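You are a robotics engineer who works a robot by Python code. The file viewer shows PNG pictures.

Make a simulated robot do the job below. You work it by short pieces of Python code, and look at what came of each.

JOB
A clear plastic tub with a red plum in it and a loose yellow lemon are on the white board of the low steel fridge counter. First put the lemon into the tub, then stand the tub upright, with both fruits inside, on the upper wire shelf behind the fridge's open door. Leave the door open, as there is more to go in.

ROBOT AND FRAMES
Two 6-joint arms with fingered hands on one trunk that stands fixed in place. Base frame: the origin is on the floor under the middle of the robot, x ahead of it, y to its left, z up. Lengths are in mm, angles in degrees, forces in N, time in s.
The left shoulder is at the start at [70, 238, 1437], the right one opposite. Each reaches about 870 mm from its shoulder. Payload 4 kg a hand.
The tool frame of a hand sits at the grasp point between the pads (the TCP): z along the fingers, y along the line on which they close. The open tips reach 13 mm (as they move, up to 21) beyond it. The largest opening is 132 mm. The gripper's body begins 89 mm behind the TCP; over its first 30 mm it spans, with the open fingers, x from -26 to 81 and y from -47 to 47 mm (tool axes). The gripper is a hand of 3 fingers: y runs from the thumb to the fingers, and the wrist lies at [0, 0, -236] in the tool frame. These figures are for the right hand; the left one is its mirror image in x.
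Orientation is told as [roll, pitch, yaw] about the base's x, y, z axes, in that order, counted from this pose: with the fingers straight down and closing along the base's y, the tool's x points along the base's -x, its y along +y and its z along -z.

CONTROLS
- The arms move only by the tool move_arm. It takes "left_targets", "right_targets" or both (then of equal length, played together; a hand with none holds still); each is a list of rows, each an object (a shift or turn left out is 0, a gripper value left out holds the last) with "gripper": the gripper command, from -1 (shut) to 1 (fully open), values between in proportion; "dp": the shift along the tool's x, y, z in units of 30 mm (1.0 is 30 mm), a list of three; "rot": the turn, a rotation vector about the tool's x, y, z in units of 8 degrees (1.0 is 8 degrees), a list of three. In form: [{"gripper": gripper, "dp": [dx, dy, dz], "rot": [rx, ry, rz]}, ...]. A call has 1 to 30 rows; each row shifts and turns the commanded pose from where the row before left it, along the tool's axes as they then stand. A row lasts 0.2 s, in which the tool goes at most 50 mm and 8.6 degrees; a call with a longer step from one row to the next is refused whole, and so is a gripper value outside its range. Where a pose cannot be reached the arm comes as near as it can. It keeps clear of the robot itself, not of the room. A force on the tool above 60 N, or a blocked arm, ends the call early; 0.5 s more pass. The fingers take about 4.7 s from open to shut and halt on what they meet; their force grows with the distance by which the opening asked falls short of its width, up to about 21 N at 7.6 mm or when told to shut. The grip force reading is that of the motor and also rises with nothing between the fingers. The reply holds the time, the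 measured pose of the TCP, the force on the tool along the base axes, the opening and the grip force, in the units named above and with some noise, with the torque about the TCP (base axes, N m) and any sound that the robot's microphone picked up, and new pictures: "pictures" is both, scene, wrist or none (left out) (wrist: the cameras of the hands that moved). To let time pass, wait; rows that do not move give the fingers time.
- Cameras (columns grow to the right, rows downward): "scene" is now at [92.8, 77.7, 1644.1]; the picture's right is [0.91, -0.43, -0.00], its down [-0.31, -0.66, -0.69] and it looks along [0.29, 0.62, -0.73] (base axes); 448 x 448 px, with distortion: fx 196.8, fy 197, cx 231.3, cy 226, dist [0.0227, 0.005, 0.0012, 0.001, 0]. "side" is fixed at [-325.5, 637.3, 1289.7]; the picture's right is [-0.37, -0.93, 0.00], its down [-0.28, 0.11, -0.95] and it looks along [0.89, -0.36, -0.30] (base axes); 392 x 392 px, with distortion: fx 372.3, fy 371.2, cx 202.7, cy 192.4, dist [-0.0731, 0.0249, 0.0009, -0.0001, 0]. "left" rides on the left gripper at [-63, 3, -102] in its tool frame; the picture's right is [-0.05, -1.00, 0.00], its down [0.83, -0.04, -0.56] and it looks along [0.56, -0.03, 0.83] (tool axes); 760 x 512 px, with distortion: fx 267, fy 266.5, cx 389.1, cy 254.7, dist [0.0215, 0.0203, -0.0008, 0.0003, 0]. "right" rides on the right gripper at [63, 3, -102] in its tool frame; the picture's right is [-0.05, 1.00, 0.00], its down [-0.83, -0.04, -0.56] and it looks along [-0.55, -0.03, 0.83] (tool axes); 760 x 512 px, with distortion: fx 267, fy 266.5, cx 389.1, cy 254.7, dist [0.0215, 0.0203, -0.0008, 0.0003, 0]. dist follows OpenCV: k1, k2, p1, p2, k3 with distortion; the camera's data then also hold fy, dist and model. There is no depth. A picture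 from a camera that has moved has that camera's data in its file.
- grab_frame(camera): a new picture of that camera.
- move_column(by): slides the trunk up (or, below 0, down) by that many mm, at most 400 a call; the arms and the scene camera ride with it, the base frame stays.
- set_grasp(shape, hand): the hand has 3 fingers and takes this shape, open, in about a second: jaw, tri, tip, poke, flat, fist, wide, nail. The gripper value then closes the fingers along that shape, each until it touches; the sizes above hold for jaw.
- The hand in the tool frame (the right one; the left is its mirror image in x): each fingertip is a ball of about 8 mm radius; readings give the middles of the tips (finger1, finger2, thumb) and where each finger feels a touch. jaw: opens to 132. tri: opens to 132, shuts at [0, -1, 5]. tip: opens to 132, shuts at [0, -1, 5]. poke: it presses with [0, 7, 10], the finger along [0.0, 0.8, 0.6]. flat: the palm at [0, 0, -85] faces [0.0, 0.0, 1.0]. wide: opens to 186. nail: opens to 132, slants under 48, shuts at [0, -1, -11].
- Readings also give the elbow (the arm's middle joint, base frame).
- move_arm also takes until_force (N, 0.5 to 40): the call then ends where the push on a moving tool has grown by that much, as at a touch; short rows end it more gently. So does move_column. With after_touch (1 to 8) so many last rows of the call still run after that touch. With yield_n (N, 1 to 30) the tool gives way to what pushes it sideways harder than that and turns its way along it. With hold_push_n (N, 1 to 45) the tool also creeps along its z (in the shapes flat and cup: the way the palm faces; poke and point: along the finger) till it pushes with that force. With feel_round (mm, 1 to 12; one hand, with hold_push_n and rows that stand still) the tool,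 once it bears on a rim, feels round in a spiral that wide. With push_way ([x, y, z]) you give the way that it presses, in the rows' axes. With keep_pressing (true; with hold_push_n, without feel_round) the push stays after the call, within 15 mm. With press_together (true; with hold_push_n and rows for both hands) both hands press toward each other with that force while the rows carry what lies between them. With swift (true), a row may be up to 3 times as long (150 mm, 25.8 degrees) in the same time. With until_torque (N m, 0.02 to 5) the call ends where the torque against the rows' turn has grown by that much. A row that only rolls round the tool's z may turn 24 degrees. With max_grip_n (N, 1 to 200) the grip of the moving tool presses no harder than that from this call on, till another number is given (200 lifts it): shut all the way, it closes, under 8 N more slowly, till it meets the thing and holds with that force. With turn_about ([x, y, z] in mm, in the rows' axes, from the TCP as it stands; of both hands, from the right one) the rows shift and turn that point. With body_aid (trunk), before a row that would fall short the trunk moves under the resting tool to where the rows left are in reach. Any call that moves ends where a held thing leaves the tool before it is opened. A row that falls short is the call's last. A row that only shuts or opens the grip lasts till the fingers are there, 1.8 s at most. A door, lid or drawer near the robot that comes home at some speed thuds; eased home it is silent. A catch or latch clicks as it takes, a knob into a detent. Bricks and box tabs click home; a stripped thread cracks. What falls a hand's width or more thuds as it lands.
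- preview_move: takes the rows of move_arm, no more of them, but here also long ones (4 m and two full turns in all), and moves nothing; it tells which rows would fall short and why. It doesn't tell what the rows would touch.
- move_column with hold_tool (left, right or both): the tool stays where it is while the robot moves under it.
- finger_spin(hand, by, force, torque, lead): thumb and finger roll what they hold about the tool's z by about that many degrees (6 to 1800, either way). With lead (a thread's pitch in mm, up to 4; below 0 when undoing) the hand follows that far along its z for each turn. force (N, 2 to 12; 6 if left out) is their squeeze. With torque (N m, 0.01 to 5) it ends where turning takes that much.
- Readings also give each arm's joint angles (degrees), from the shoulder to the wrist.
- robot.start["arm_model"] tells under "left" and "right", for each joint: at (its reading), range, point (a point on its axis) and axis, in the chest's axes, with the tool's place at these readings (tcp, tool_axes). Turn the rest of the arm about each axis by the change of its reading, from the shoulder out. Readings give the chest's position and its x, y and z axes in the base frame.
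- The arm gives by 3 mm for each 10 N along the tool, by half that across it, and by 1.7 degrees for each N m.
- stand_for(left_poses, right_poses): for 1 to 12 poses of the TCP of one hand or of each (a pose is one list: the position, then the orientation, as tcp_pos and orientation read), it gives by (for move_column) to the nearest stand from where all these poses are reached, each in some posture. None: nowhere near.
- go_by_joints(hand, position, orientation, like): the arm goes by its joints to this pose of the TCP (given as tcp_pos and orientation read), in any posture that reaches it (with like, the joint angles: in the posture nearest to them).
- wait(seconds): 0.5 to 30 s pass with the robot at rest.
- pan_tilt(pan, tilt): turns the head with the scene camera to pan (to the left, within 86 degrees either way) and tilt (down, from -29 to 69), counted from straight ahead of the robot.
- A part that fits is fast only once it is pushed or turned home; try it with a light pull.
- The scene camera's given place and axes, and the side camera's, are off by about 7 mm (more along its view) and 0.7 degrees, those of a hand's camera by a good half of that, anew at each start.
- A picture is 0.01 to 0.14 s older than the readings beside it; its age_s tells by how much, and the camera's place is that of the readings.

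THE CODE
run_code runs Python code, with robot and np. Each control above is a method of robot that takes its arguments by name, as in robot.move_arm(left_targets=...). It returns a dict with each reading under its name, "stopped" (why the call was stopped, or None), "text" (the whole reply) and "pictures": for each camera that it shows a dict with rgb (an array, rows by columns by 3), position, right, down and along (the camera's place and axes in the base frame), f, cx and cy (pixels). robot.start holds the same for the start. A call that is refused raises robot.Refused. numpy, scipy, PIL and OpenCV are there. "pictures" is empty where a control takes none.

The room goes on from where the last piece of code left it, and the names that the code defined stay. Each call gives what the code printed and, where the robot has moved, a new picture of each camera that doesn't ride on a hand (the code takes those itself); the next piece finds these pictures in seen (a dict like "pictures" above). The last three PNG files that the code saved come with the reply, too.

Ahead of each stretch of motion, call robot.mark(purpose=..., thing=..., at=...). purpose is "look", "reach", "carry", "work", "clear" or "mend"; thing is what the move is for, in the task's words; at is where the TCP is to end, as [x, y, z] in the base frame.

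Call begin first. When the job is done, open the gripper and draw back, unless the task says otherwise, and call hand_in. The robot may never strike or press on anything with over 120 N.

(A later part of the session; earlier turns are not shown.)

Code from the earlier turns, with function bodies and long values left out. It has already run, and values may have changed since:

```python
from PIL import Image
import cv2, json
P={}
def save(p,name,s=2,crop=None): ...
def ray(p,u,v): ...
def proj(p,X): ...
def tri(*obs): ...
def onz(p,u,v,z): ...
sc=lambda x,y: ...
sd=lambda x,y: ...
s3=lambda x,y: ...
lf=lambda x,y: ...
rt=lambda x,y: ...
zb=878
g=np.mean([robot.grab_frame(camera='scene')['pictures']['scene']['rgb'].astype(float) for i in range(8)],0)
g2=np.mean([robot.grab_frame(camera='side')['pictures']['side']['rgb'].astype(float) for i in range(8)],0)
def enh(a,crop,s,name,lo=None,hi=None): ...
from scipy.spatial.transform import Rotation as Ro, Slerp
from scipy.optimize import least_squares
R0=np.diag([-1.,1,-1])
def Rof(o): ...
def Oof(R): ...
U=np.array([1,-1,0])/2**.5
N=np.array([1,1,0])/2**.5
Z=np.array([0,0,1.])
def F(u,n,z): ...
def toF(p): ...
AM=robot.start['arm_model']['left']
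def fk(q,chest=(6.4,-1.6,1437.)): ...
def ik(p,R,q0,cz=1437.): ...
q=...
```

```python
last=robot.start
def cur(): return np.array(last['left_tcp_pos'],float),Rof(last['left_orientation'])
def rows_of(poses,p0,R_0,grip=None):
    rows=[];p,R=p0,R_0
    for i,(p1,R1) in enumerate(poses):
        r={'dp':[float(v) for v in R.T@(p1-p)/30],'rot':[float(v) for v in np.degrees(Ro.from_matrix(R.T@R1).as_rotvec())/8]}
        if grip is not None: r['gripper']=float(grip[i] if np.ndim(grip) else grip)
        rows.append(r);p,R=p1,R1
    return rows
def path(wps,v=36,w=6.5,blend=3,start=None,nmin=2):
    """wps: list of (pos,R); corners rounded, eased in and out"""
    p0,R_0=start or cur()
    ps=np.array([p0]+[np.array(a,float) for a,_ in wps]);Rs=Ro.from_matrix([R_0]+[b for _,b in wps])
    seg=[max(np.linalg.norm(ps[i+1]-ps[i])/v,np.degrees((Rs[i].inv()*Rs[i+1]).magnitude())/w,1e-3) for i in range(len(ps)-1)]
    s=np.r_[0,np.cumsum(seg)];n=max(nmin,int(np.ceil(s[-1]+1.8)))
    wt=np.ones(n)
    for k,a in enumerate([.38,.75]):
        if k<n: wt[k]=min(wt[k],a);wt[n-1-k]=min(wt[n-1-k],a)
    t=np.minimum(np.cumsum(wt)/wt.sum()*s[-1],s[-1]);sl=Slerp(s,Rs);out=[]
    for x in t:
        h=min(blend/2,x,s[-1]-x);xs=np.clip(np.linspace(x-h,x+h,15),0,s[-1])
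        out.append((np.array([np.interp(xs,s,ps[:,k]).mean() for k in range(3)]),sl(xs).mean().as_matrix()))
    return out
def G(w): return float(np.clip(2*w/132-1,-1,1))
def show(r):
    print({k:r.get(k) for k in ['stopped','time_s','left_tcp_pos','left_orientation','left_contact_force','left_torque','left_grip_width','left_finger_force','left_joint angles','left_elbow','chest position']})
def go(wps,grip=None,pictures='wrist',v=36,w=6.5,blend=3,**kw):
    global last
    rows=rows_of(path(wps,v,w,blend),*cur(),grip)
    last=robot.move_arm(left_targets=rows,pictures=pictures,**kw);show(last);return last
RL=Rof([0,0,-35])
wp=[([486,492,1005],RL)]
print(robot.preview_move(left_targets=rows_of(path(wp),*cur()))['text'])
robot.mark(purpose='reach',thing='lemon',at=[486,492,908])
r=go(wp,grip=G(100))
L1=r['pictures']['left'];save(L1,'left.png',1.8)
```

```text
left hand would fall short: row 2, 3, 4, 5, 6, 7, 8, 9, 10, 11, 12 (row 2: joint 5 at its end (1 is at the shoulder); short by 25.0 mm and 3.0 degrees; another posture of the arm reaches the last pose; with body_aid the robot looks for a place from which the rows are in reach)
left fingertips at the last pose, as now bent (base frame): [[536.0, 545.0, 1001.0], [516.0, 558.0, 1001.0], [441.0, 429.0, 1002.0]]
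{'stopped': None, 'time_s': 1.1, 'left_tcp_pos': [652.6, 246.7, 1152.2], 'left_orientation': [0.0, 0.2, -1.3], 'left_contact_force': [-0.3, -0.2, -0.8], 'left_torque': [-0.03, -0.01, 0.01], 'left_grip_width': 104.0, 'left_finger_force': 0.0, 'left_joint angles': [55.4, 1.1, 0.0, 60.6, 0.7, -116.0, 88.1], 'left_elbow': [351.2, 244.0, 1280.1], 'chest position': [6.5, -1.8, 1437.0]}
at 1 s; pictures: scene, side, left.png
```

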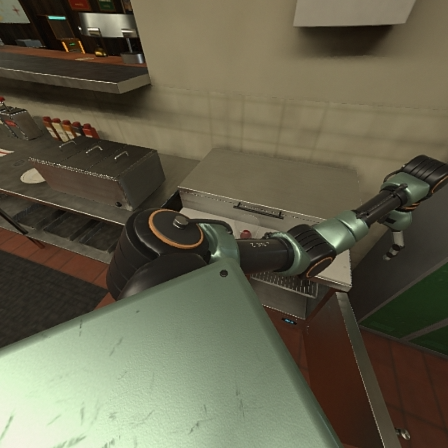

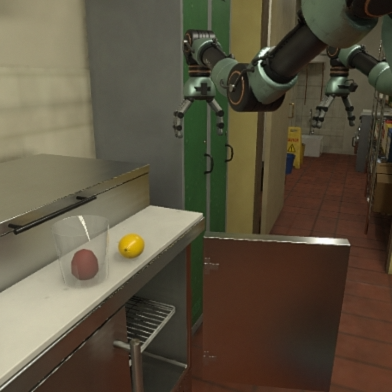

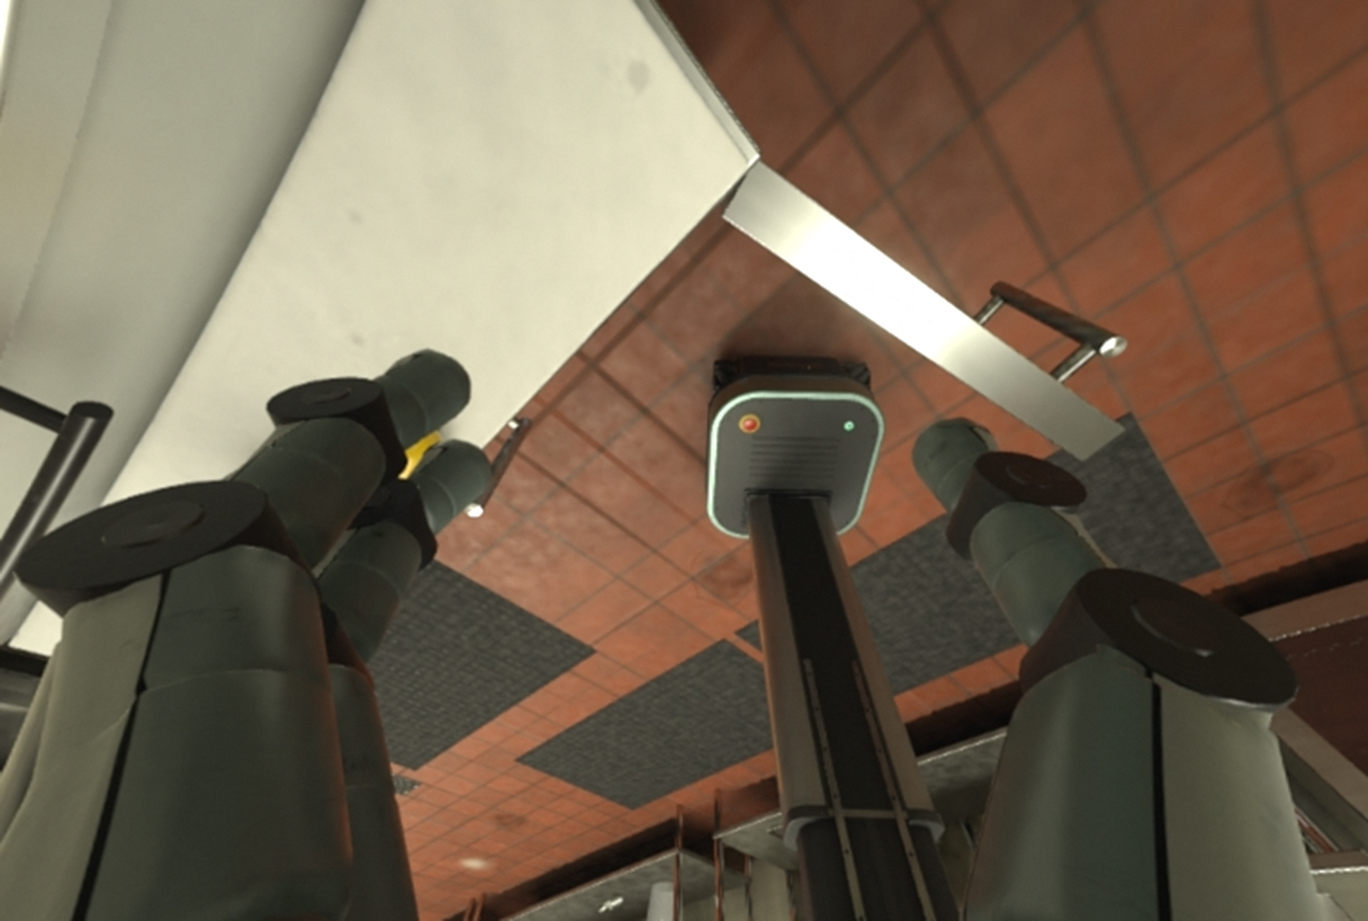

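```python
print(r['text'])
def check(wps,v=36,w=6.5,blend=3):
    ps=path(wps,v,w,blend);q=last['left_joint angles']
    for p,R in ps:
        q,e,pts=ik(p,R,q,last['chest position'][2]);print(p.round(0),toF(p).round(0),q.round(0),round(e,1),'el',toF(pts[3]).round(0),'wr',toF(pts[5]).round(0))
    print(robot.preview_move(left_targets=rows_of(ps,*cur()))['text'])
wp=[([600,335,1085],Rof([0,-7,-12])),([486,492,1005],RL)]
check(wp)
```

```text
time_s: 1.1
left_tcp_pos: [652.6, 246.7, 1152.2]
left_orientation: [0.0, 0.2, -1.3]
left_contact_force: [-0.3, -0.2, -0.8]
left_torque: [-0.03, -0.01, 0.01]
left_grip_width: 104.0
left_finger_force: 0.0
left_shape: jaw
left_fingertips: [[-12.4, 58.7, 5.6], [11.9, 58.4, 5.3], [-0.2, -61.0, 4.3]]
left_joint angles: [55.4, 1.1, 0.0, 60.6, 0.7, -116.0, 88.1]
left_elbow: [351.2, 244.0, 1280.1]
left hand out of reach, approached as far as the arm can: row 2 (row 2: joint 5 at its end (1 is at the shoulder); short by 25.0 mm and 3.0 degrees)
right_tcp_pos: [657.1, -237.7, 1158.9]
right_orientation: [0.0, 0.1, -0.1]
right_contact_force: [0.2, -0.3, 0.0]
right_torque: [-0.01, 0.02, 0.0]
right_grip_width: 131.7
right_finger_force: 0.1
right_shape: jaw
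right_fingertips: [[11.5, 74.0, 4.1], [-12.5, 74.0, 5.2], [-0.3, -75.0, 3.9]]
right_joint angles: [56.9, 0.0, 0.0, 59.2, 0.0, -116.0, -90.0]
right_elbow: [357.0, -239.7, 1285.9]
left joints allow a turn about the tool's z of: [260.0, -80.0]
trunk travel left (down, up): [-883.0, 57.0]
chest position: [6.5, -1.8, 1437.0]
chest axes: [[1.0, 0.0, -0.0039], [0.0, 1.0, 0.0002], [0.0039, -0.0002, 1.0]]
head pan, tilt: [64.8, 46.4]
[ 647.  256. 1145.] [ 277.  638. 1146.] [  54.    2.    0.   61.    2. -115.   86.] 0.0 el [  70.  422. 1274.] wr [ 275.  637. 1382.]
[ 637.  273. 1132.] [ 257.  643. 1132.] [  49.    5.    0.   67.    4. -115.   84.] 0.0 el [  51.  421. 1254.] wr [ 251.  639. 1368.]
[ 623.  296. 1114.] [ 231.  650. 1114.] [  44.    8.    0.   73.    8. -114.   80.] 0.0 el [  23.  421. 1232.] wr [ 218.  641. 1350.]
[ 608.  320. 1098.] [ 204.  656. 1098.] [  39.   12.    0.   77.   12. -112.   77.] 0.0 el [  -7.  422. 1215.] wr [ 186.  644. 1333.]
[ 593.  344. 1082.] [ 176.  662. 1082.] [  35.   16.    0.   80.   16. -110.   74.] 0.0 el [ -36.  424. 1205.] wr [ 156.  649. 1318.]
[ 576.  368. 1069.] [ 148.  667. 1069.] [  32.   20.    0.   82.   21. -109.   71.] 0.0 el [ -64.  427. 1199.] wr [ 128.  656. 1304.]
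[ 559.  392. 1056.] [ 118.  672. 1056.] [  29.   24.    0.   82.   24. -108.   67.] 0.0 el [ -90.  430. 1197.] wr [ 102.  663. 1292.]
[ 541.  416. 1044.] [  88.  677. 1044.] [  26.   28.    0.   83.   28. -107.   63.] 0.0 el [-116.  432. 1198.] wr [  76.  670. 1280.]
[ 524.  440. 1031.] [  59.  682. 1031.] [  23.   32.    0.   82.   31. -105.   59.] 0.0 el [-140.  433. 1200.] wr [  50.  677. 1268.]
[ 506.  465. 1019.] [  29.  686. 1019.] [  21.   35.    0.   81.   35. -103.   54.] 0.0 el [-163.  434. 1204.] wr [  24.  684. 1255.]
[ 493.  483. 1010.] [   7.  690. 1010.] [  19.   38.    0.   81.   37. -101.   50.] 0.0 el [-179.  434. 1208.] wr [   5.  689. 1246.]
[ 486.  492. 1005.] [  -4.  692. 1005.] [  18.   39.    0.   80.   38. -100.   49.] 0.0 el [-186.  434. 1210.] wr [  -4.  692. 1241.]
every row is in reach
left fingertips at the last pose, as now bent (base frame): [[527.0, 534.0, 1001.0], [508.0, 547.0, 1001.0], [449.0, 442.0, 1001.0]]
at 1 s; pictures: scene, side
```

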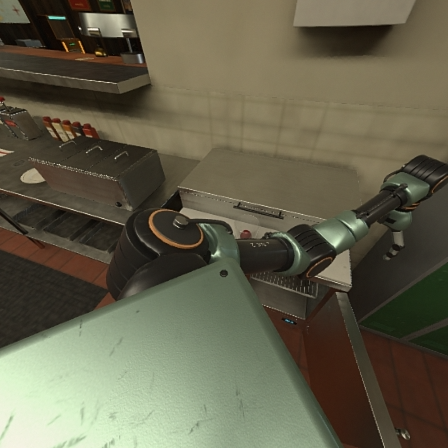

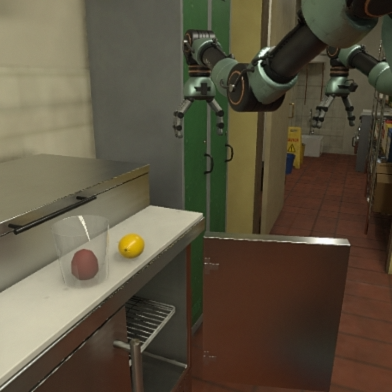

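```python
def go(wps,grip=None,pictures='wrist',v=36,w=6.5,blend=3,**kw):
    global last
    rows=rows_of(path(wps,v,w,blend),*cur(),grip)
    t=robot.preview_move(left_targets=rows)['text']
    if 'every row is in reach' not in t: raise RuntimeError(t)
    last=robot.move_arm(left_targets=rows,pictures=pictures,**kw);show(last)
    for l in last['text'].split('\n'):
        if not l.startswith(('left_','right_','time','chest','trunk','head')) or 'touch' in l: print('  >',l)
    return last
robot.mark(purpose='reach',thing='lemon',at=[486,492,908])
r=go(wp,grip=G(100))
L1=r['pictures']['left'];save(L1,'left.png',1.8)
```

```text
{'stopped': None, 'time_s': 4.7, 'left_tcp_pos': [483.5, 492.5, 1006.8], 'left_orientation': [0.2, -0.3, -35.0], 'left_contact_force': [0.4, 1.2, 1.2], 'left_torque': [-0.02, 0.01, 0.0], 'left_grip_width': 98.0, 'left_finger_force': 0.1, 'left_joint angles': [16.4, 40.2, 0.0, 82.1, 39.1, -99.9, 49.9], 'left_elbow': [167.4, 442.8, 1211.4], 'chest position': [4.9, 1.9, 1436.2]}
  > left joints allow a turn about the tool's z of: [220.0, -120.0]
at 5 s; pictures: scene, side, left.png
```

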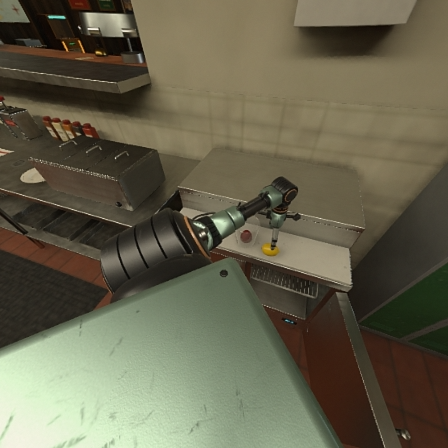

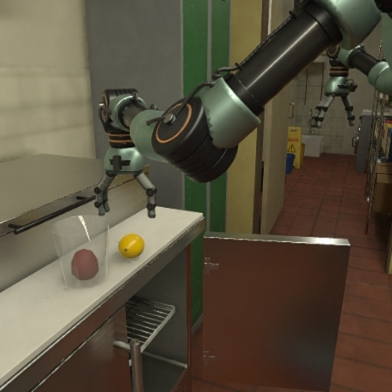

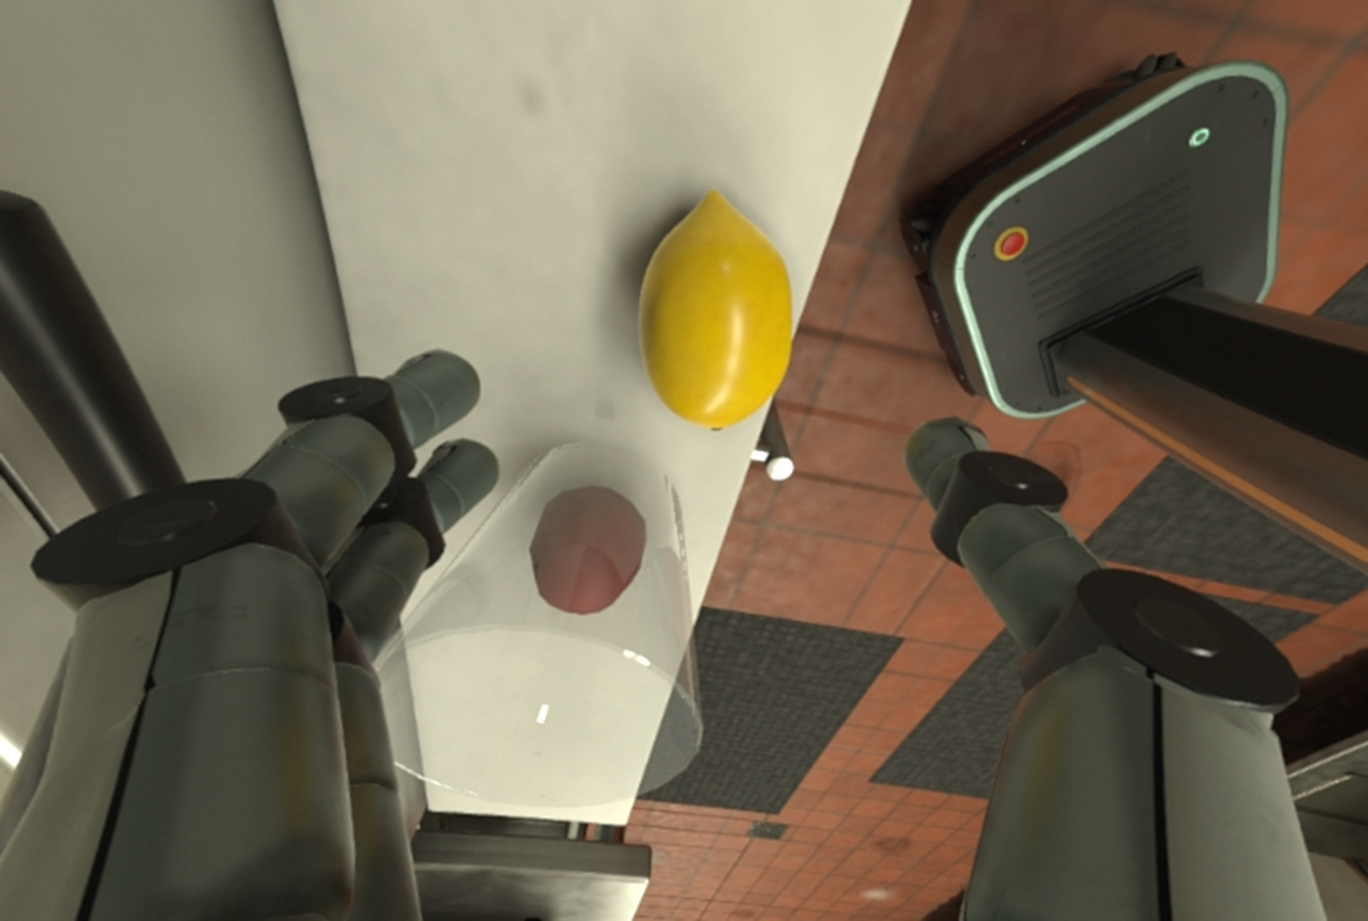

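```python
S1=seen['scene'];D1=seen['side']
l1=lambda x,y:(L1,x/1.8-.5,y/1.8-.5)
print('tip',tri(l1(714,189),lf(405,410)))
print('stem',tri(l1(716,428),sd(634,358)))
print('spot',tri(l1(532,96),lf(346,214)), tri(l1(604,409),sd(497,443)))
print('door handle',tri(l1(780,467),lf(461,506)),tri(l1(780,467),lf(461,506),sd(692,912)))
print('lid handle',tri(l1(10,203),lf(76,400)))
def blob(p,kind):
    a=cv2.cvtColor(np.asarray(p['rgb']).astype(np.uint8),cv2.COLOR_RGB2HSV)
    m=(a[...,0]>18)&(a[...,0]<35)&(a[...,1]>150)&(a[...,2]>70)
    n,lab,st,c=cv2.connectedComponentsWithStats(m.astype(np.uint8));i=1+np.argmax(st[1:,4]);return c[i],st[i]
for p in (L1,S1,D1): print(blob(p,0))
print('lemon',tri((L1,*blob(L1,0)[0]),sd(668,335)),tri((L1,*blob(L1,0)[0]),sd(668,335),(S1,270.5,250)))
for z in (903,908): print(z,[onz(*l1(*q),z) for q in [(714,189),(716,428),(640,320),(792,320)]])
print('plum',tri(l1(588,550),sd(388,447)),tri(l1(588,550),sd(388,447),(S1,246,236)))
def circ(pts):
    pts=np.array(pts)[:,:2];s=least_squares(lambda x:np.linalg.norm(pts-x[:2],axis=1)-x[2],np.r_[pts.mean(0),50]);return s.x.round(1),np.abs(s.fun).max().round(1)
bb=lambda x,y:(P['side'],x/10+40-.5,y/10+205-.5)
for z in (990,995,1000,1005):
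    print(z,circ([onz(*l1(*q),z) for q in [(410,645),(470,630),(540,630),(635,657),(690,700),(701,740),(680,775),(640,794),(560,807),(470,797),(400,766)]]),
      circ([onz(*bb(*q),z) for q in [(112,235),(160,180),(260,135),(400,103),(550,100),(650,125),(690,165),(560,265),(400,305),(250,312),(150,285)]]))
print('base',circ([onz(*l1(*q),878) for q in [(535,462),(560,446),(600,441),(640,452),(668,478)]]))
print('tips side',proj(D1,[cur()[0]+cur()[1]@np.array(t) for t in last['left_fingertips']]))
save(D1,'side_c.png',6,(20,150,220,330));save(S1,'scene_c.png',7,(210,180,370,340))
```

```text
tip (array([524.2, 464.9, 919.2]), [1.8, 1.8])
stem (array([442.2, 513.6, 919.7]), [2.0, 2.0])
spot (array([621.8, 547.7, 756.8]), [21.4, 21.4]) (array([464.6, 566.1, 883.1]), [0.2, 0.2])
door handle (array([316.5, 522.6, 787.5]), [0.4, 0.4]) (array([307.2, 528.7, 775. ]), [3.6, 1.5, 2.8])
lid handle (array([ 580.8,  552.7, 1024. ]), [1.1, 1.1])
(array([398.286881  , 176.07726212]), array([ 359,  107,   82,  132, 7714], dtype=int32))
(array([269.24503311, 249.68874172]), array([262, 243,  17,  13, 151], dtype=int32))
(array([130.89618644, 245.56144068]), array([119, 234,  25,  24, 472], dtype=int32))
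lemon (array([481.9, 491. , 907.9]), [4.3, 4.3]) (array([482.3, 492.1, 909.9]), [5.6, 3.4, 3.2])
903 [array([521.5, 464.1, 903. ]), array([433.5, 516.1, 903. ]), array([496.7, 516.4, 903. ]), array([462. , 460.9, 903. ])]
908 [array([521.9, 464. , 908. ]), array([436. , 514.8, 908. ]), array([497.6, 515. , 908. ]), array([463.8, 460.9, 908. ])]
plum (array([411.7, 609.6, 917. ]), [1.5, 1.5]) (array([414.6, 609.4, 918.4]), [1.7, 3.7, 3.8])
990 (array([379.8, 648.8,  76.8]), np.float64(1.1)) (array([453.6, 605.9,  59.6]), np.float64(3.0))
995 (array([386.4, 640.9,  73.6]), np.float64(1.0)) (array([440.6, 606.4,  58.6]), np.float64(2.9))
1000 (array([393. , 632.9,  70.4]), np.float64(1.0)) (array([427.6, 606.9,  57.6]), np.float64(2.9))
1005 (array([399.6, 625. ,  67.1]), np.float64(0.9)) (array([414.6, 607.4,  56.6]), np.float64(2.8))
base (array([411.1, 611.4,  47.1]), np.float64(0.4))
tips side [[109.03717725 204.80410232]
 [104.50543153 208.28116716]
 [153.58126182 209.84906783]]
at 5 s; pictures: side_c.png, scene_c.png
```

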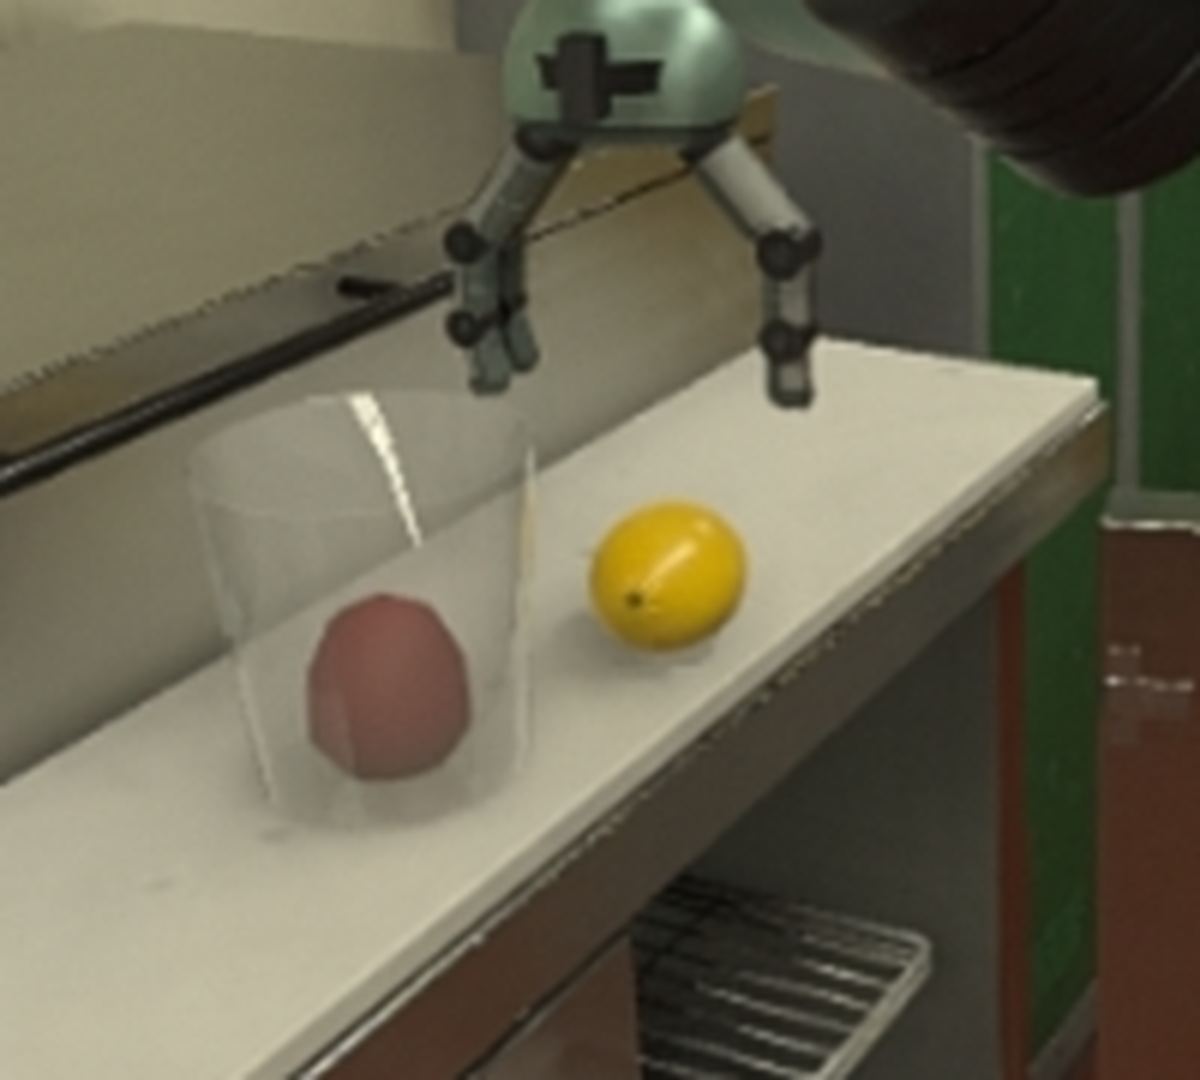

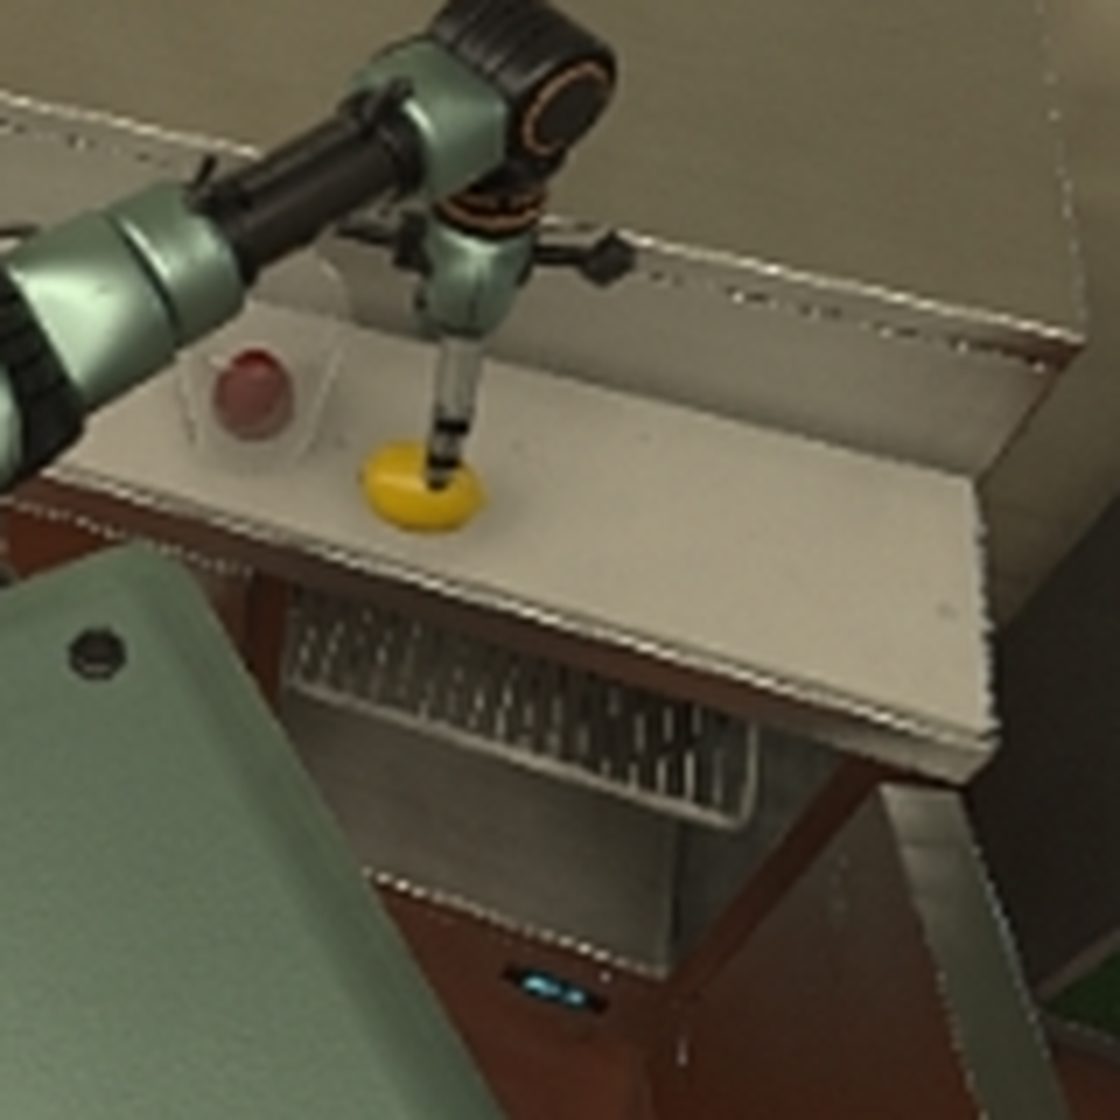

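```python
T0=(np.array(robot.start['left_tcp_pos']),Rof(robot.start['left_orientation']));T1=cur()
TR=(np.array(robot.start['right_tcp_pos']),Rof(robot.start['right_orientation']))
for p,k in [(P['scene'],'scene'),(S1,'scene'),(P['side'],'side'),(D1,'side'),(P['left'],'left'),(L1,'left'),(P['right'],'right')]: p['kind']=k
KI={'scene':0,'side':1,'left':2,'right':3}
def corr(p,x):
    c=x[6*KI[p['kind']]:][:6];M=np.array([p['right'],p['down'],p['along']]).T
    M2=M@Ro.from_rotvec(np.radians(c[3:])).as_matrix()
    q=dict(p);q['position']=np.array(p['position'])+M@c[:3];q['right'],q['down'],q['along']=M2.T;return q
d1=lambda x,y:(D1,x/6+20-.5,y/6+150-.5)
s1=lambda x,y:(S1,x/7+210-.5,y/7+180-.5)
ft=np.array(last['left_fingertips']);W=lambda T,t:T[0]+T[1]@np.array(t,float)
known=[(W(T1,ft[0]),d1(522,353),.7),(W(T1,ft[1]),d1(490,375),.7),(W(T1,ft[2]),d1(790,388),.7),
 (W(T0,[0,-74.5,4]),s3(681,391),1),(W(T0,[12,74,5]),s3(532,398),1),(W(TR,[0,-75,4]),s3(1056,371),1),
 (W(T1,ft[2]),s1(438,478),.7),(W(T0,[0,-74.5,4]),sc(1137,655),.7),
 (W(T1,ft[0]),l1(442,387),2),(W(T1,ft[1]),l1(467,471),2),(W(T1,ft[2]),l1(944,458),2)]
feats={'corner':[sd(1096,143),sc(905,773),lf(738,166),s1(995,725)],
 'backcorner':[sd(783,92),s1(973,480)],
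 'dih':[s3(612,712),sc(830,812),lf(711,223),rt(1361,168),s1(880,787)],
 'tip':[l1(714,189),lf(405,410),s1(490,497)],'stem':[l1(716,428),sd(634,358),s1(360,478)],
 'spot':[l1(604,409),sd(497,443),s1(340,440)],'spot2':[l1(532,96),lf(346,336),s1(518,445)],'spot3':[lf(346,214),s1(645,437),sd(625,232)],'spot4':[lf(626,86),s1(947,610),sd(950,130)],
 'dh':[l1(780,467),lf(461,506),sd(692,912)],'dh2':[lf(1087,357),rt(795,30)],
 'lid':[sd(458,45),sc(568,440),lf(76,400)],
 'plum':[l1(588,549),sd(388,447),s1(253,394)],
 'shelf':[sd(928,705),sc(730,838),s1(745,826)],'floorc':[sd(1000,1060),sc(676,945),s1(668,975)]}
rim=[l1(*q) for q in [(410,645),(470,630),(540,630),(635,657),(690,700),(701,740),(680,775),(640,794),(560,807),(470,797),(400,766)]]+[bb(*q) for q in [(112,235),(160,180),(260,135),(400,103),(550,100),(650,125),(690,165),(560,265),(400,305),(250,312),(150,285)]]
base=[l1(*q) for q in [(535,462),(560,446),(600,441),(640,452),(668,478)]]+[bb(*q) for q in [(262,795),(330,828),(420,833),(560,805),(650,762)]]
def hit(p,u,v,z):
    o,d=ray(p,u,v);t=(z-o[2])/d[2];return o+d*t,t
th=np.linspace(0,2*np.pi,181)
def cdist(p,u,v,c,z,r):
    uv=proj(p,np.c_[c[0]+r*np.cos(th),c[1]+r*np.sin(th),0*th+z]);a=uv[:-1];b=uv[1:]-a;q=np.array([u,v])-a
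    t=np.clip((q*b).sum(1)/(b*b).sum(1),0,1);d=np.linalg.norm(q-t[:,None]*b,axis=1);i=d.argmin()
    return d[i]*np.sign(b[i,0]*q[i,1]-b[i,1]*q[i,0])
def BA():
    names=list(feats)
    x0=np.r_[np.zeros(24),415,608,885,1010,46,58,np.concatenate([tri(*feats[n])[0] for n in names])]
    sig=np.r_[[5,5,8,.5,.5,.5]*2,[3,3,4,.3,.3,.3]*2]
    def f(x):
        r=[x[:24]/sig];C={}
        def cp(p):
            if id(p) not in C: C[id(p)]=corr(p,x)
            return C[id(p)]
        for X,(p,u,v),s in known: r.append((proj(cp(p),X)[0]-[u,v])/s)
        for i,n in enumerate(names):
            X=x[30+3*i:33+3*i]
            for p,u,v in feats[n]: r.append((proj(cp(p),X)[0]-[u,v])/(1.3 if p['kind'] in('left','right') else .7))
            if n in('corner','backcorner') or n.startswith('spot'): r.append([(X[2]-x[26])/.5])
        r.append([cdist(cp(p),u,v,x[24:26],x[27],x[29])/(1.3 if p['kind']=='left' else .7) for p,u,v in rim])
        r.append([cdist(cp(p),u,v,x[24:26],x[26],x[28])/(2 if p['kind']=='left' else 1) for p,u,v in base])
        return np.concatenate(r)
    s=least_squares(f,x0,loss='soft_l1',x_scale='jac',max_nfev=60);x=s.x
    sd_=np.sqrt(np.diag(np.linalg.inv(s.jac.T@s.jac)))
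    print('cams',x[:24].reshape(4,6).round(1));print('tub cx,cy,zb,zr,rb,rr',x[24:30].round(1),sd_[24:30].round(1),'rms',np.sqrt((s.fun**2).mean()),np.abs(s.fun).max())
    out={n:x[30+3*i:33+3*i] for i,n in enumerate(names)}
    for n in out: print(n,out[n].round(1),toF(out[n]))
    return x,out
X,FE=BA()
```

```text
cams [[ 2.5  2.9  4.1 -0.2  0.3  0.1]
 [ 1.9 -4.   2.   0.3  0.3 -0.1]
 [ 1.5 -3.5  9.6 -0.1 -0.2  0. ]
 [-1.1  0.6  4.6 -0.2 -0.1 -0.2]]
tub cx,cy,zb,zr,rb,rr [ 418.   600.1  890.6 1011.6   45.1   57. ] [1.  1.  1.4 0.8 1.2 0.5] rms 0.49084359679663137 2.3947396893313027
corner [700.6 217.  890.4] [342.  648.8 890.4]
backcorner [832.3 351.9 890.6] [339.7 837.4 890.6]
dih [659.5 229.6 825.3] [304.  628.7 825.3]
tip [520.3 464.7 911.1] [ 39.3 696.4 911.1]
stem [447.2 507.7 926.3] [-42.8 675.2 926.3]
spot [467.3 558.7 890.6] [-64.6 725.5 890.6]
spot2 [574.2 503.6 890.6] [ 49.9 762.1 890.6]
spot3 [657.7 472.4 890.6] [131.  799.1 890.6]
spot4 [736.4 285.7 890.6] [318.6 722.7 890.6]
dh [314.5 523.4 779. ] [-147.7  592.5  779. ]
dh2 [ 541.2 -164.8  773.3] [499.2 266.2 773.3]
lid [ 579.5  550.6 1017.2] [  20.4  799.1 1017.2]
plum [418.5 600.8 921.3] [-128.9  720.8  921.3]
shelf [733.9 305.8 542.2] [302.7 735.2 542.2]
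floorc [712.1 275.4 296.3] [308.8 698.3 296.3]
at 5 s; pictures: none, as the robot has not moved
```

```python
from PIL import ImageDraw
def sphere_outline(p,c,r):
    o=np.array(p['position']);d=c-o;L=np.linalg.norm(d);d/=L;a=np.cross(d,[.1,.2,1]);a/=np.linalg.norm(a);b=np.cross(d,a)
    rr=r*np.sqrt(1-r*r/L/L);cc=c-d*r*r/L
    return proj(p,cc+rr*(np.outer(np.cos(th),a)+np.outer(np.sin(th),b)))
def ring(p,c,z,r): return proj(p,np.c_[c[0]+r*np.cos(th),c[1]+r*np.sin(th),0*th+z])
def overlay(p,curves,name,s=1.8,crop=None):
    crop=crop or (0,0,p['rgb'].shape[1],p['rgb'].shape[0])
    im=Image.fromarray(np.asarray(p['rgb']).astype(np.uint8)).crop(crop);im=im.resize((int(im.width*s),int(im.height*s)),Image.LANCZOS);d=ImageDraw.Draw(im)
    for uv,col in curves: d.line([tuple(q) for q in (uv+.5-np.array(crop[:2]))*s],fill=col,width=1)
    im.save(name)
c1=corr(L1,X)
cv=[(sphere_outline(L1,W(T1,t),8),'red') for t in ft]+[(sphere_outline(c1,W(T1,t),8),'cyan') for t in ft]+[(ring(c1,X[24:26],X[27],X[29]),'blue'),(ring(c1,X[24:26],X[26],X[28]),'blue')]
overlay(L1,cv,'left.png',3,(170,90,600,470))
for z in (915,920): print(z,[onz(c1,*l1(*q)[1:],z) for q in [(714,189),(716,428),(640,320),(792,320)]])
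print('lemon',tri((c1,*blob(L1,0)[0]),(corr(D1,X),*sd(668,335)[1:]),(corr(S1,X),269.8,249.3)))
```

```text
915 [array([520.3, 464.3, 915. ]), array([441.6, 510.9, 915. ]), array([498.1, 511. , 915. ]), array([467. , 461.5, 915. ])]
920 [array([520.6, 464.1, 920. ]), array([444.1, 509.6, 920. ]), array([499.1, 509.6, 920. ]), array([468.9, 461.4, 920. ])]
lemon (array([482.8, 486.7, 916.5]), [1.8, 1.4, 1.1])
at 5 s; pictures: left.png
```

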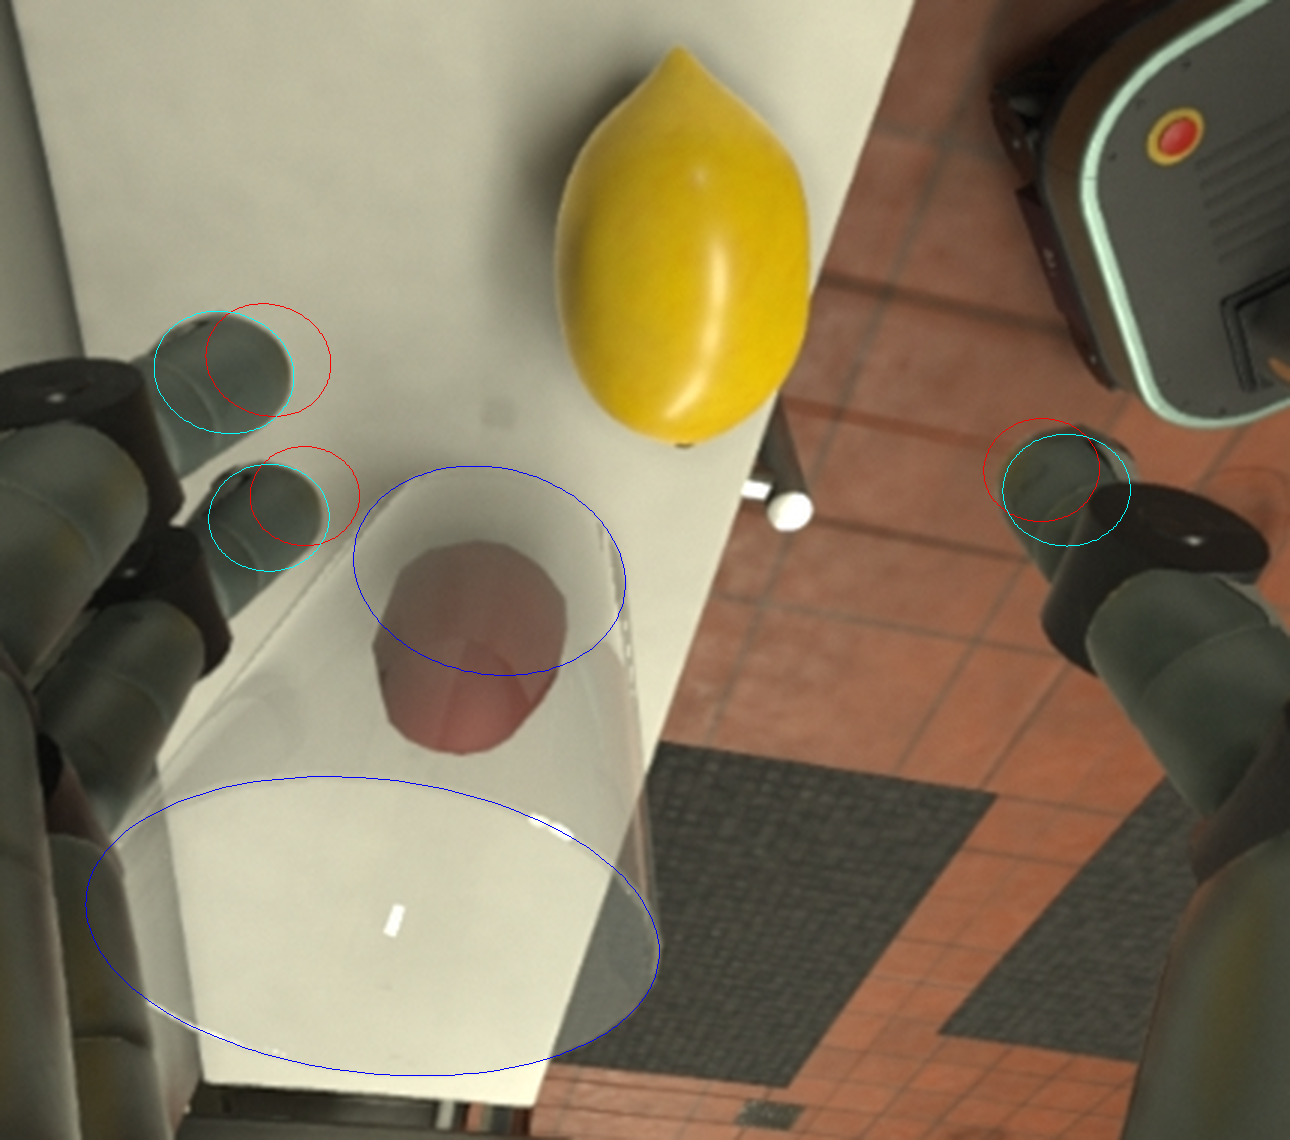

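```python
RL=Rof([0,0,-31])
robot.mark(purpose='reach',thing='lemon',at=[482,487.5,920])
rows=rows_of(path([([482,487.5,920],RL)],v=22),*cur(),G(78))
rows+=[{'gripper':G(40)}]+[{}]*2
print(robot.preview_move(left_targets=rows)['text'])
last=robot.move_arm(left_targets=rows,max_grip_n=10,pictures='wrist');print(last['text'])
L2=last['pictures']['left'];L2['kind']='left';T2=cur();save(L2,'left.png',1.8)
```

```text
every row is in reach
left fingertips at the last pose, as now bent (base frame): [[522.0, 530.0, 913.0], [501.0, 542.0, 913.0], [452.0, 436.0, 915.0]]
time_s: 7.5
left_tcp_pos: [481.1, 487.7, 918.4]
left_orientation: [-0.2, 0.1, -30.9]
left_contact_force: [0.5, 0.4, 1.0]
left_mean force: [0.16, 0.16, -0.24]
left_torque: [-0.04, 0.0, 0.01]
left_grip_width: 48.4
left_finger_force: 9.9
left_shape: jaw
left_fingertips: [[-12.5, 32.6, 4.0], [11.6, 31.9, 5.7], [-0.4, -33.0, 4.0]]
left_touch: [[-10.0, 26.6, 4.2], [10.0, 27.4, 2.9], [0.7, -26.4, 2.7]]
left_joint angles: [15.9, 33.0, 0.0, 70.2, 31.7, -89.2, 48.4]
left_elbow: [172.6, 412.0, 1187.8]
right_tcp_pos: [657.1, -236.9, 1160.1]
right_orientation: [-0.1, 0.1, -0.1]
right_contact_force: [0.0, -0.4, 0.1]
right_mean force: [0.02, -0.1, -0.15]
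right_torque: [0.01, -0.01, 0.0]
right_grip_width: 131.7
right_finger_force: 0.0
right_shape: jaw
right_fingertips: [[11.5, 74.0, 4.1], [-12.5, 74.0, 5.2], [-0.3, -75.0, 3.9]]
right_joint angles: [57.1, 0.0, 0.0, 58.7, 0.0, -115.7, -90.0]
right_elbow: [356.2, -239.3, 1288.4]
left joints allow a turn about the tool's z of: [220.0, -120.0]
trunk travel left (down, up): [-883.0, 57.0]
chest position: [5.2, 1.9, 1436.2]
chest axes: [[1.0, 0.0, -0.0032], [0.0, 1.0, -0.0009], [0.0032, 0.0009, 1.0]]
head pan, tilt: [64.8, 46.4]
at 8 s; pictures: scene, side, left.png
```

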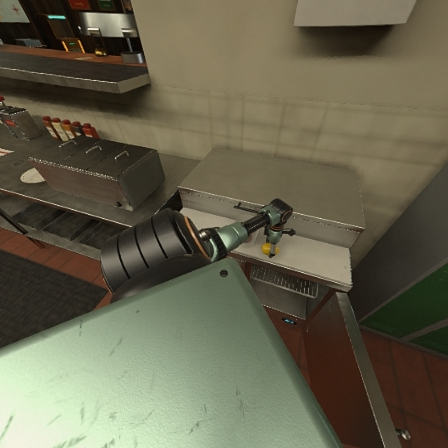

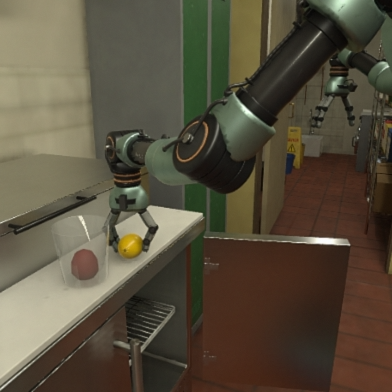

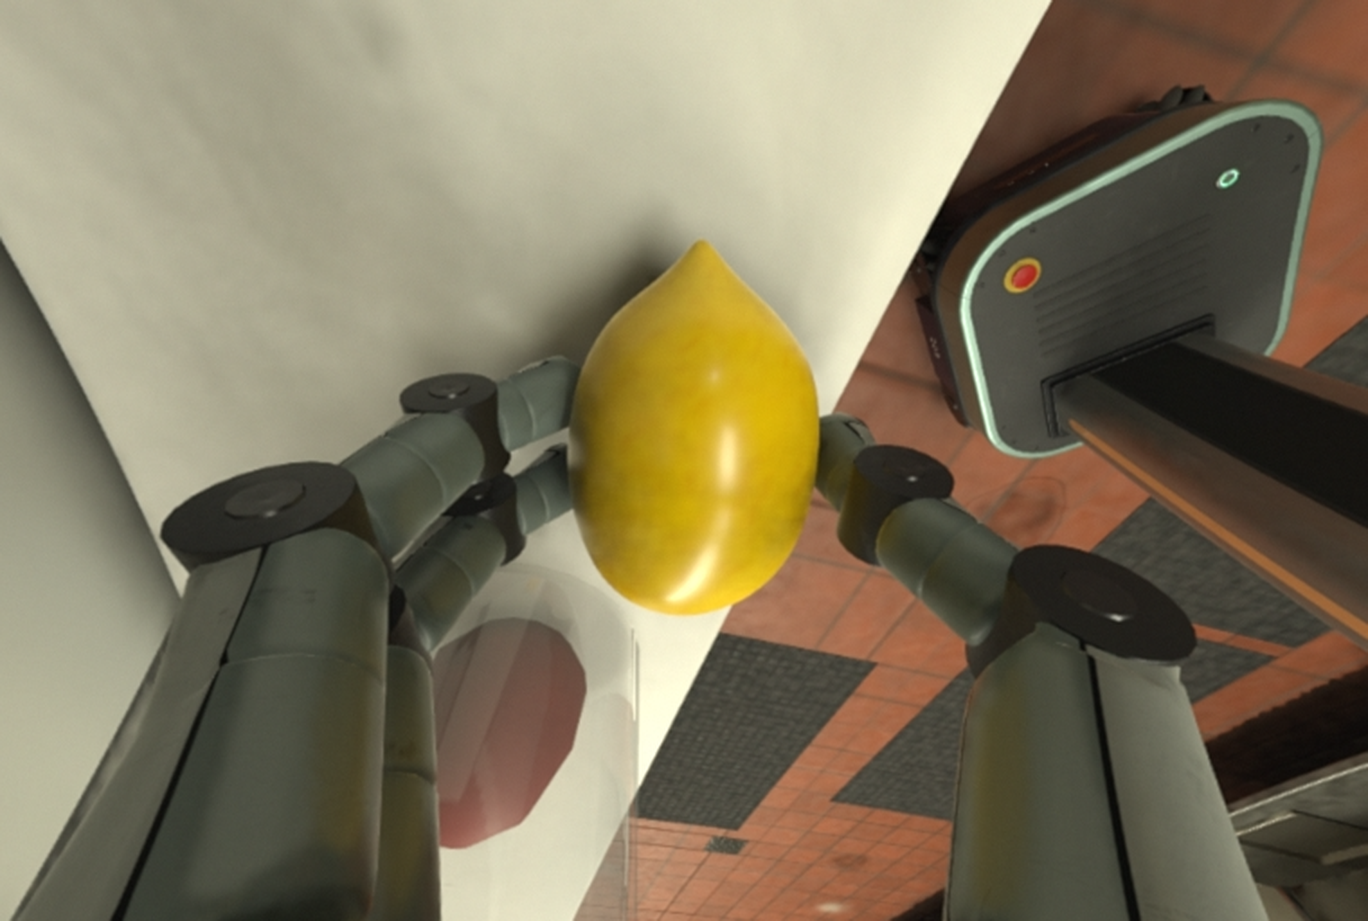

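```python
l2=lambda x,y:(L2,x/1.8-.5,y/1.8-.5)
feats['tip'].append(l2(702,239));feats['spot2'].append(l2(382,42))
feats['estop']=[lf(739,426),l1(1011,244),l2(1022,275)];feats['led']=[lf(837,430),l1(1199,137),l2(1227,178)]
X,FE=BA()
c2=corr(L2,X)
def intool(p,T,u,v,axis,val):
    o,d=ray(p,u,v);o=T[1].T@(o-T[0]);d=T[1].T@d;return (o+d*(val-o[axis])/d[axis]).round(1)
print('f dist joint',[intool(c2,T2,*l2(*q)[1:],0,-22) for q in [(449,391),(401,398),(497,388)]])
print('f prox joint',[intool(c2,T2,*l2(*q)[1:],0,-24) for q in [(265,503),(162,525),(357,485)]])
print('t dist joint',[intool(c2,T2,*l2(*q)[1:],0,-11) for q in [(906,474),(953,482),(856,465)]])
print('t prox joint',[intool(c2,T2,*l2(*q)[1:],0,-13) for q in [(1102,600),(1196,638)]])
print('lemon',[intool(c2,T2,*l2(*q)[1:],2,0) for q in [(702,239),(568,450),(820,440)]],[T2[1].T@(FE[k]-T2[0]) for k in ('tip','stem')])
cs=corr(D1,X)
o,d=ray(cs,*bb(440,438)[1:]);print('plum top',o+d*(418.5-o[0])/d[0])
save(seen['side'],'side_c.png',8,(40,160,180,300))
```

```text
cams [[ 2.6  2.5  3.5 -0.3  0.3  0.1]
 [ 2.5 -5.3  0.4  0.2  0.2 -0.1]
 [ 1.3 -3.6  9.3 -0.2 -0.1  0. ]
 [-1.3  0.4  4.9 -0.1 -0.1 -0.2]]
tub cx,cy,zb,zr,rb,rr [ 417.7  600.3  889.8 1011.6   44.9   57.2] [1.  1.  1.4 0.8 1.2 0.5] rms 0.5186743927254885 2.326473227737743
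corner [700.4 216.7 889.7] [342.  648.4 889.7]
backcorner [832.2 351.9 889.8] [339.6 837.3 889.8]
dih [659.2 229.3 824.8] [304.  628.2 824.8]
tip [520.2 464.9 910.2] [ 39.1 696.5 910.2]
stem [446.9 507.7 926. ] [-43. 675. 926.]
spot [466.9 558.9 889.9] [-65.1 725.4 889.9]
spot2 [572.7 503.3 889.7] [ 49.1 760.8 889.7]
spot3 [657.3 472.5 889.9] [130.7 798.8 889.9]
spot4 [736.2 285.6 889.9] [318.6 722.5 889.9]
dh [313.6 523.3 778.8] [-148.3  591.7  778.8]
dh2 [ 541.3 -165.3  774.4] [499.6 265.8 774.4]
lid [ 579.   550.6 1016.9] [  20.1  798.8 1016.9]
plum [418.1 601.  921.1] [-129.3  720.6  921.1]
shelf [733.6 305.6 540.8] [302.6 734.8 540.8]
floorc [711.7 275.1 294.2] [308.8 697.7 294.2]
estop [149.3 120.7 256.6] [ 20.2 190.9 256.6]
led [ 150.2 -113.4  256.6] [186.4  26.  256.6]
f dist joint [array([-22. ,  43.8, -13.7]), array([-22. ,  50.2, -17.1]), array([-22. ,  36.3, -11.6])]
f prox joint [array([-24. ,  49. , -47.3]), array([-24. ,  55.7, -51.1]), array([-24. ,  41.5, -43.5])]
t dist joint [array([-11. , -39.2, -17.7]), array([-11. , -47.1, -19.7]), array([-11. , -30.5, -15.3])]
t prox joint [array([-13. , -53.3, -47.7]), array([-13. , -60.4, -52.8])]
lemon [array([-46.6,   0.7,   0. ]), array([-1.6, 28.5,  0. ]), array([ -7. , -27.5,   0. ])] [array([-45.26611752,   0.52193488,   8.09152921]), array([39.67445628, -0.43082199, -7.56268692])]
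plum top [418.5        598.82617983 956.96340926]
at 8 s; pictures: side_c.png
```

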